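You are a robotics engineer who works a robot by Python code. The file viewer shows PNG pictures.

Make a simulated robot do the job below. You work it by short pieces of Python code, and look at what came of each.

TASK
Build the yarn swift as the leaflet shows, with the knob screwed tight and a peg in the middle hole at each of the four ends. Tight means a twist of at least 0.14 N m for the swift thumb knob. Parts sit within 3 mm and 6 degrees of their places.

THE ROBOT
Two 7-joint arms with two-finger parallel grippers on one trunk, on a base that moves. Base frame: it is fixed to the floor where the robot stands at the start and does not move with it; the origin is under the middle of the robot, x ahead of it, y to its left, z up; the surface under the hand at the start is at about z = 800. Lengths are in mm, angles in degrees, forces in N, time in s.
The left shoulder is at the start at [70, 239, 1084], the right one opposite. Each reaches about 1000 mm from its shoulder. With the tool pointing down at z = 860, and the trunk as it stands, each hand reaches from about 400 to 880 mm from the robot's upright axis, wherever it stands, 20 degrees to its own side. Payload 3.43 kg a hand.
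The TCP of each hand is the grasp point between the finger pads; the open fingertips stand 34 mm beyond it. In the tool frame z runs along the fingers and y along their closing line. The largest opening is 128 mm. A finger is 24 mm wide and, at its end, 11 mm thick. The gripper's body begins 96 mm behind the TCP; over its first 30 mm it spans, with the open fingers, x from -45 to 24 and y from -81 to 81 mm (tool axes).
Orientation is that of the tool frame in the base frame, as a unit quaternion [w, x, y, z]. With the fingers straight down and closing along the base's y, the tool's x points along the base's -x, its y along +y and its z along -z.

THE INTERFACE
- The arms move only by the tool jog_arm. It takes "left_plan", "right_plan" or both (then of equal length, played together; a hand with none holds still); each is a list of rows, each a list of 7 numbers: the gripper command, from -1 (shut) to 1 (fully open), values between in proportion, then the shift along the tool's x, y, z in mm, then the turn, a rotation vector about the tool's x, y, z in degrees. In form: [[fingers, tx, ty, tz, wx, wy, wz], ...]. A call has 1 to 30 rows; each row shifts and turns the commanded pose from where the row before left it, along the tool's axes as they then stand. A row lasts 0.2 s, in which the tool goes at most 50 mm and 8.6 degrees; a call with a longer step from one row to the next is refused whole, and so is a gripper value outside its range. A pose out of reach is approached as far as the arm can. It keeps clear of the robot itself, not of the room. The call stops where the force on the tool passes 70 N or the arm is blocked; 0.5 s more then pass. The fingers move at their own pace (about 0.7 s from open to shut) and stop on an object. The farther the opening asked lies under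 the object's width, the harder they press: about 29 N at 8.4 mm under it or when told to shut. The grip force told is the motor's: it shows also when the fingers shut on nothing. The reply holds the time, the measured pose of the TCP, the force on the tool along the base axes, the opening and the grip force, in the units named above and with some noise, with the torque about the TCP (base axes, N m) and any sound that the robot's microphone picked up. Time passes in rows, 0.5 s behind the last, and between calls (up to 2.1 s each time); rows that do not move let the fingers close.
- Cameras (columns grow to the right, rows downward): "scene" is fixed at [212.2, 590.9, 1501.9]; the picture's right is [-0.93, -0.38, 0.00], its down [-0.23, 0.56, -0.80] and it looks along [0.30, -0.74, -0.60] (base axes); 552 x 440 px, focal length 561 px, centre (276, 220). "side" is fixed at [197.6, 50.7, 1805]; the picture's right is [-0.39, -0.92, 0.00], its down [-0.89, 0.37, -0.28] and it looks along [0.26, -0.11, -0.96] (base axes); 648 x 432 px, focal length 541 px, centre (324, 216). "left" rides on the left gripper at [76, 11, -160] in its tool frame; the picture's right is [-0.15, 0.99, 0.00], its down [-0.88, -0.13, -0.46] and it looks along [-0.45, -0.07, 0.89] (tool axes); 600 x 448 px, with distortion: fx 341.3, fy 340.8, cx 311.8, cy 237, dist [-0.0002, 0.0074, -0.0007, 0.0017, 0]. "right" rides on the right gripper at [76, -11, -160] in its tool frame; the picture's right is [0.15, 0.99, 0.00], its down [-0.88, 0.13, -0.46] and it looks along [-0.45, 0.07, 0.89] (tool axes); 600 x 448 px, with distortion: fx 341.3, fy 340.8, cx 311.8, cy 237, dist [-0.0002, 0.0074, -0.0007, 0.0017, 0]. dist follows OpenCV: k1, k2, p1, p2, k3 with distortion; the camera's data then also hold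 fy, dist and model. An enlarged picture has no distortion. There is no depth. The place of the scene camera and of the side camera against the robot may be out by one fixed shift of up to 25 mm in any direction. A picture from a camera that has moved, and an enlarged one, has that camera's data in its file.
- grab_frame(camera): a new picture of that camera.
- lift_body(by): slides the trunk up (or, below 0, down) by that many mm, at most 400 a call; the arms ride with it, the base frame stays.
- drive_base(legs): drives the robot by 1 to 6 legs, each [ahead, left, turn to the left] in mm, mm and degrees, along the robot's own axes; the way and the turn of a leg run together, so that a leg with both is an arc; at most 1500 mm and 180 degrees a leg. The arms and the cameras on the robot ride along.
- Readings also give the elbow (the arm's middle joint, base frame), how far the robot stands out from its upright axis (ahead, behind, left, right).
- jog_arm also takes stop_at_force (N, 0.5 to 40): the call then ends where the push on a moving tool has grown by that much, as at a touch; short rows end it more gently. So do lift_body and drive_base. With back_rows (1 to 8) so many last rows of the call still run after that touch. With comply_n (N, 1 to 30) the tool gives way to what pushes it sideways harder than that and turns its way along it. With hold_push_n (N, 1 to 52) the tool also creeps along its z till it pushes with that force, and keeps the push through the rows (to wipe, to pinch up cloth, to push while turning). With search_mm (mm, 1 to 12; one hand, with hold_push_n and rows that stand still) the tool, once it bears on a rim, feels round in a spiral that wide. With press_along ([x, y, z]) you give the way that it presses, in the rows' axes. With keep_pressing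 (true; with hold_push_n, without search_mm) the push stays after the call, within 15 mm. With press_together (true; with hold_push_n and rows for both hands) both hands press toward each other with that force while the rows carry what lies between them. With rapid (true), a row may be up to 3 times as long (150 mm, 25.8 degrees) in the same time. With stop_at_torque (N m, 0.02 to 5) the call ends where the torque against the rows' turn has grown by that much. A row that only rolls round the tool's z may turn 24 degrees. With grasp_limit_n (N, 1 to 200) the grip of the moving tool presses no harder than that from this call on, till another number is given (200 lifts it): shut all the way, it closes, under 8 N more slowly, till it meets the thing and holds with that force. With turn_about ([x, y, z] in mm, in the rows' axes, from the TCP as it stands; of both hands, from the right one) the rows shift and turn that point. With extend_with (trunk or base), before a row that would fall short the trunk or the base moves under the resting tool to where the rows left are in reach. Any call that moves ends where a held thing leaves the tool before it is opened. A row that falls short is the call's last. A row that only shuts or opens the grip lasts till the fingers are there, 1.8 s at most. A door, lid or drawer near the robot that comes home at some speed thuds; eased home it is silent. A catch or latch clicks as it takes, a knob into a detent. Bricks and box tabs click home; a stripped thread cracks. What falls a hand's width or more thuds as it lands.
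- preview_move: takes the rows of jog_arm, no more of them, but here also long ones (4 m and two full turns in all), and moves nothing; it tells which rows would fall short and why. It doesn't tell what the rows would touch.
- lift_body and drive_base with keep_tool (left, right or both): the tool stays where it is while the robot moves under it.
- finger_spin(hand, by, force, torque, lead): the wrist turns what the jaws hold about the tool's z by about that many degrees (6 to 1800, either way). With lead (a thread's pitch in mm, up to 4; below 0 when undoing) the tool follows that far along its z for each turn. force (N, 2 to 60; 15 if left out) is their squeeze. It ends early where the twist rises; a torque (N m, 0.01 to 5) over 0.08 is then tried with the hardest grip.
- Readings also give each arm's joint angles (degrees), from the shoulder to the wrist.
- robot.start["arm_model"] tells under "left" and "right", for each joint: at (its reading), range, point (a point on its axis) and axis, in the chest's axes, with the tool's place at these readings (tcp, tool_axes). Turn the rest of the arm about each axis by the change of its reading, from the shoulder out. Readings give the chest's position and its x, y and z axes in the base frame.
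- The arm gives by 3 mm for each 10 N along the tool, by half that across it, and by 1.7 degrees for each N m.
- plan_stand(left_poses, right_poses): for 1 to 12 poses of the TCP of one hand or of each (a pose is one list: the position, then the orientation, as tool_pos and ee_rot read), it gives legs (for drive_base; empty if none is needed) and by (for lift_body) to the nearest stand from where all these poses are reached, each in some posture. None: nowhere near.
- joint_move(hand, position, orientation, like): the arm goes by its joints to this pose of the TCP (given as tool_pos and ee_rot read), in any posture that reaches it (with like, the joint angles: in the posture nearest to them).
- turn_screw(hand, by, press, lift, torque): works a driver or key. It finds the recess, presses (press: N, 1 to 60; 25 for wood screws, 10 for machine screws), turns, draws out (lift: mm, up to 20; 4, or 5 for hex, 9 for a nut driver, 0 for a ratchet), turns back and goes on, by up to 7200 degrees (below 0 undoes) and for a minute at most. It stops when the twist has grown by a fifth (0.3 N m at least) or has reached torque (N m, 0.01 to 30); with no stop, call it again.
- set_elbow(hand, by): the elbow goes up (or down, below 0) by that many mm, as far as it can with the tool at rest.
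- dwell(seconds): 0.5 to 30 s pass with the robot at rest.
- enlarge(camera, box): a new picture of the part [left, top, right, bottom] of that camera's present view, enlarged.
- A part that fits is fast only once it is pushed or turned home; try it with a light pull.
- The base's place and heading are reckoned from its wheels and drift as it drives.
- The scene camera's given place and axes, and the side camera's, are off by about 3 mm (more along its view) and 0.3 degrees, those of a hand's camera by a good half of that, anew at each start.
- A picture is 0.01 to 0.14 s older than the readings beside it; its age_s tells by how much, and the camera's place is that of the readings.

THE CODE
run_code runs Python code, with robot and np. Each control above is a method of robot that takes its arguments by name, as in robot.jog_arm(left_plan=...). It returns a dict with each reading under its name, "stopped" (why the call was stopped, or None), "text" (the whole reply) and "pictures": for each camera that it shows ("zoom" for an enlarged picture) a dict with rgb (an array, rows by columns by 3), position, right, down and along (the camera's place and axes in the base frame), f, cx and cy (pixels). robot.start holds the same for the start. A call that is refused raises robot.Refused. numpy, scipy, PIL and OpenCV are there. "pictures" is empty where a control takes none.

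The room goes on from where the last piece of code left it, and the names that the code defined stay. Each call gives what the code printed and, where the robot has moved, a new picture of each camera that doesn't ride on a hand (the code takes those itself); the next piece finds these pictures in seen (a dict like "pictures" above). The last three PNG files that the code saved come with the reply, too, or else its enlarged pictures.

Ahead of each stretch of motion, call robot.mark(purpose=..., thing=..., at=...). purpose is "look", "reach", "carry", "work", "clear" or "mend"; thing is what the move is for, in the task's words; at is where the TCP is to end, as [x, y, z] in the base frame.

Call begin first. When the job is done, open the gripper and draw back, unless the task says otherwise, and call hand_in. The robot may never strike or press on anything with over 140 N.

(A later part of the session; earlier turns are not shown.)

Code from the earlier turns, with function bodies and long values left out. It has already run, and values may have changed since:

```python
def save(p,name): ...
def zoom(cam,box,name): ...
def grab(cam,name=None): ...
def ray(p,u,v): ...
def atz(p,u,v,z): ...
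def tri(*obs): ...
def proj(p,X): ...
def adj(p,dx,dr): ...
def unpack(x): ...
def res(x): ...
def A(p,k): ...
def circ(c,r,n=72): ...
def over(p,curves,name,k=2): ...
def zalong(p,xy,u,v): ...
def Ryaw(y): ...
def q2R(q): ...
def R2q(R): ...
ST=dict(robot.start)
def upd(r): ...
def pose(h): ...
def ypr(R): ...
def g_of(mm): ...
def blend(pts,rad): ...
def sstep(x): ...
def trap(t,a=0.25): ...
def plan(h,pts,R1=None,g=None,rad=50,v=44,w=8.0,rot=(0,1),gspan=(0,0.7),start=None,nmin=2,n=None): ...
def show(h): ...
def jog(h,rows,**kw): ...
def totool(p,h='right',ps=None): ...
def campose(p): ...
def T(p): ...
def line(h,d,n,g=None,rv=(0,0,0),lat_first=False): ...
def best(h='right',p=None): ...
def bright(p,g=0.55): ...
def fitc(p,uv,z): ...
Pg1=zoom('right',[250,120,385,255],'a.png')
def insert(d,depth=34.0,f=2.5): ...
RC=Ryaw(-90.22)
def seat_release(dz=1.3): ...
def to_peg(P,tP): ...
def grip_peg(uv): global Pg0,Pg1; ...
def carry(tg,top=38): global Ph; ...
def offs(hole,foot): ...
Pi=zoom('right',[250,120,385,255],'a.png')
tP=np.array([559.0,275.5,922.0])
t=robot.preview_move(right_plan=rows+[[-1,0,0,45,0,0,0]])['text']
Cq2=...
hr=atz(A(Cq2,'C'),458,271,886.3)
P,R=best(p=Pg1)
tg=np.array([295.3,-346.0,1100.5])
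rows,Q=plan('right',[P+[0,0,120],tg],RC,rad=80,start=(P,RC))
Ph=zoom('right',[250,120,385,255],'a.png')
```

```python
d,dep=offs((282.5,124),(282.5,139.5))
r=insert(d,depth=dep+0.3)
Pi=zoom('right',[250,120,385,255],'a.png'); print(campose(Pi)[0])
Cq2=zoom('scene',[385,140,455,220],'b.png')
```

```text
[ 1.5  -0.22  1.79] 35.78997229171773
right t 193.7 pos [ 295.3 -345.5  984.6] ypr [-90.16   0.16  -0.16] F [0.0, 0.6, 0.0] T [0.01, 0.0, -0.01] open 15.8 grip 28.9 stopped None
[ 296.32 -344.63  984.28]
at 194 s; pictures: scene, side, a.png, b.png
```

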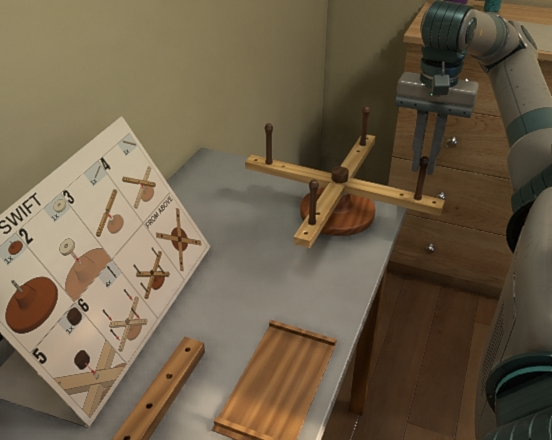

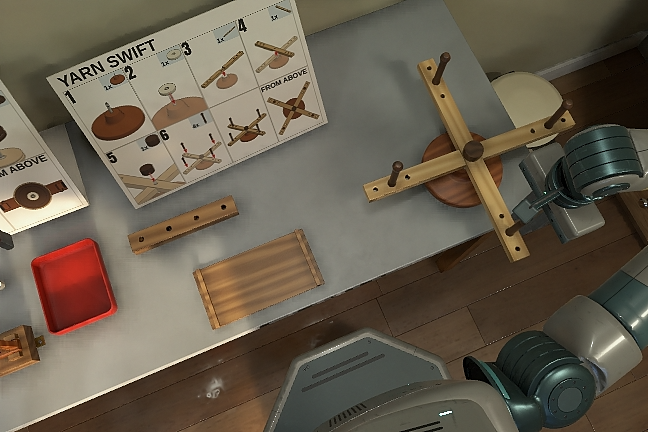

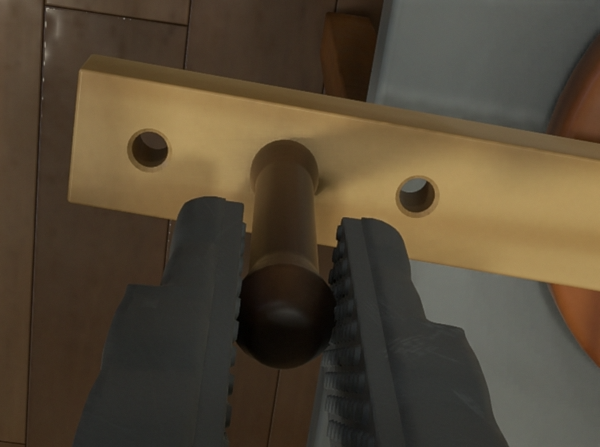

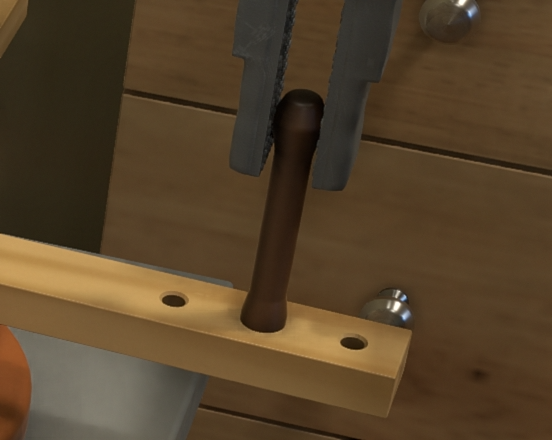

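```python
up=line('right',[0,0,-135],6,g=g_of(60))
t=robot.preview_move(right_plan=up)['text']; print(t)
if 'every row' in t:
    robot.mark(purpose='clear',thing='yarn swift',at=[295.5,-345,1120])
    jog('right',[[g_of(60),0,0,0,0,0,0]]+up)
Ce=zoom('scene',[235,95,455,260],'a.png')
Se=zoom('side',[345,40,605,270],'b.png')
Cx=zoom('scene',[315,160,365,205],'c.png')
```

```text
every row is in reach
right t 195.8 pos [ 295.5 -345.7 1119.8] ypr [-90.16   0.    -0.  ] F [0.4, -0.2, -0.2] T [0.0, 0.01, 0.0] open 60.7 grip 0.0 stopped None
at 196 s; pictures: scene, side, a.png, b.png, c.png
```

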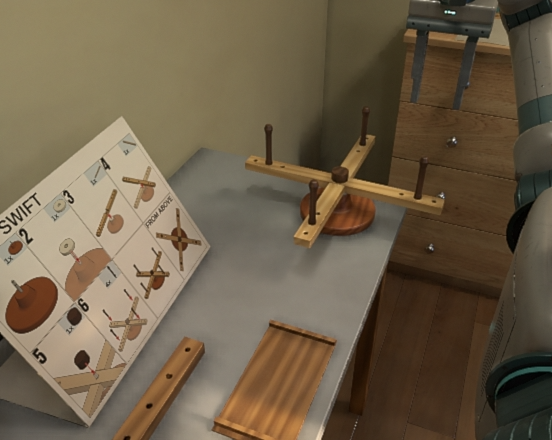

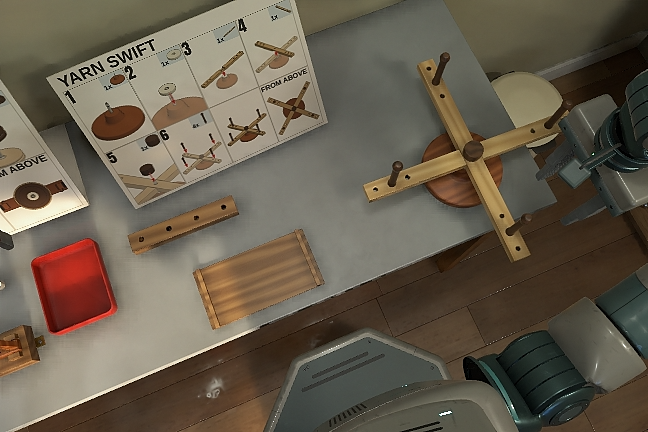

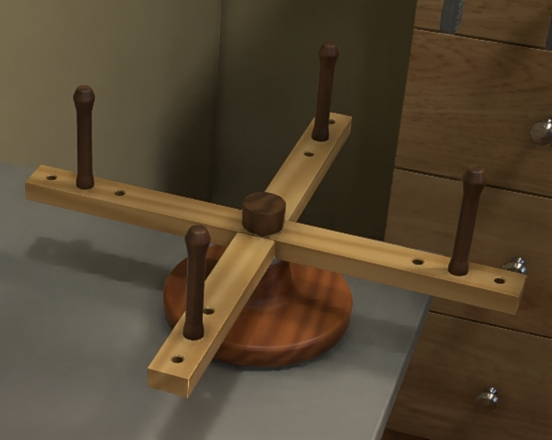

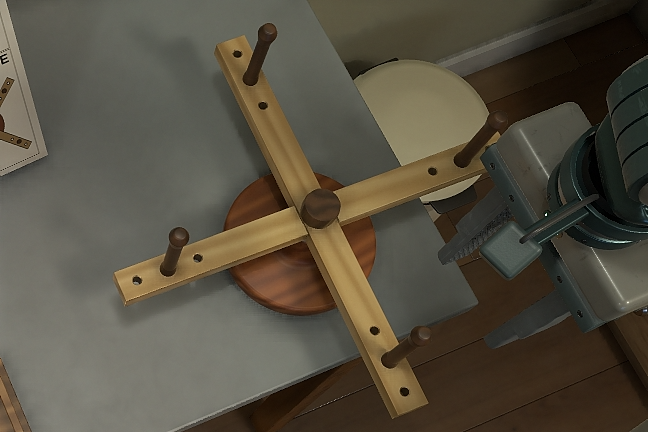

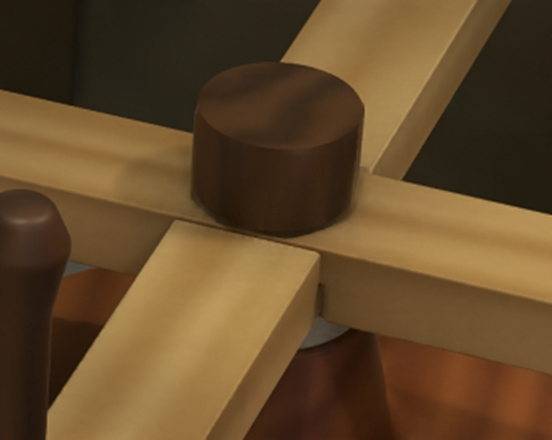

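```python
SE=A(Se,'S');CE=A(Ce,'C')
for n,s_,c_,so,co,si,ci in [('wall',(268,30),(84.5,90),(237,54),(51.5,177),(263,105.5),(120,192.5)),('near',(179,235),(197.5,230),(137,281),(178,359),(198,258),(208,311)),('robot',(423,334),(474.5,171),(404.5,391.5),(499,281),(374.5,330.5),(418,261.5))]:
    t_=tri((SE,*s_),(CE,*c_))[0]; o=tri((SE,*so),(CE,*co))[0]; i=tri((SE,*si),(CE,*ci))[0]; m=(o+i)/2
    print(n,'hole',m,'top-hole',t_-m,'lean',np.degrees(np.arctan2(np.linalg.norm((t_-m)[:2]),(t_-m)[2])).round(1))
print('far top',tri((SE,499.5,119),(CE,329.5,47)),'inner hole',tri((SE,432.5,171),(CE,309,153.5)))
print('knob top',zalong(A(Cx,'C'),(455.1,-351.4),280.5,105))
```

```text
wall hole [ 614.23 -356.65  887.86] top-hole [-0.32  0.74 90.19] lean 0.5
near hole [ 458.94 -192.02  887.12] top-hole [-0.32  1.19 91.73] lean 0.8
robot hole [ 294.81 -347.5   886.12] top-hole [ 0.63  0.63 90.25] lean 0.6
far top (array([ 449.74, -511.95,  975.46]), [0.14, 0.14]) inner hole (array([ 451.7 , -480.24,  886.99]), [0.08, 0.08])
knob top [ 454.68 -351.51  909.22]
at 196 s; pictures: none, as the robot has not moved
```

Request:
hand_in()

```text
Handed in.
```

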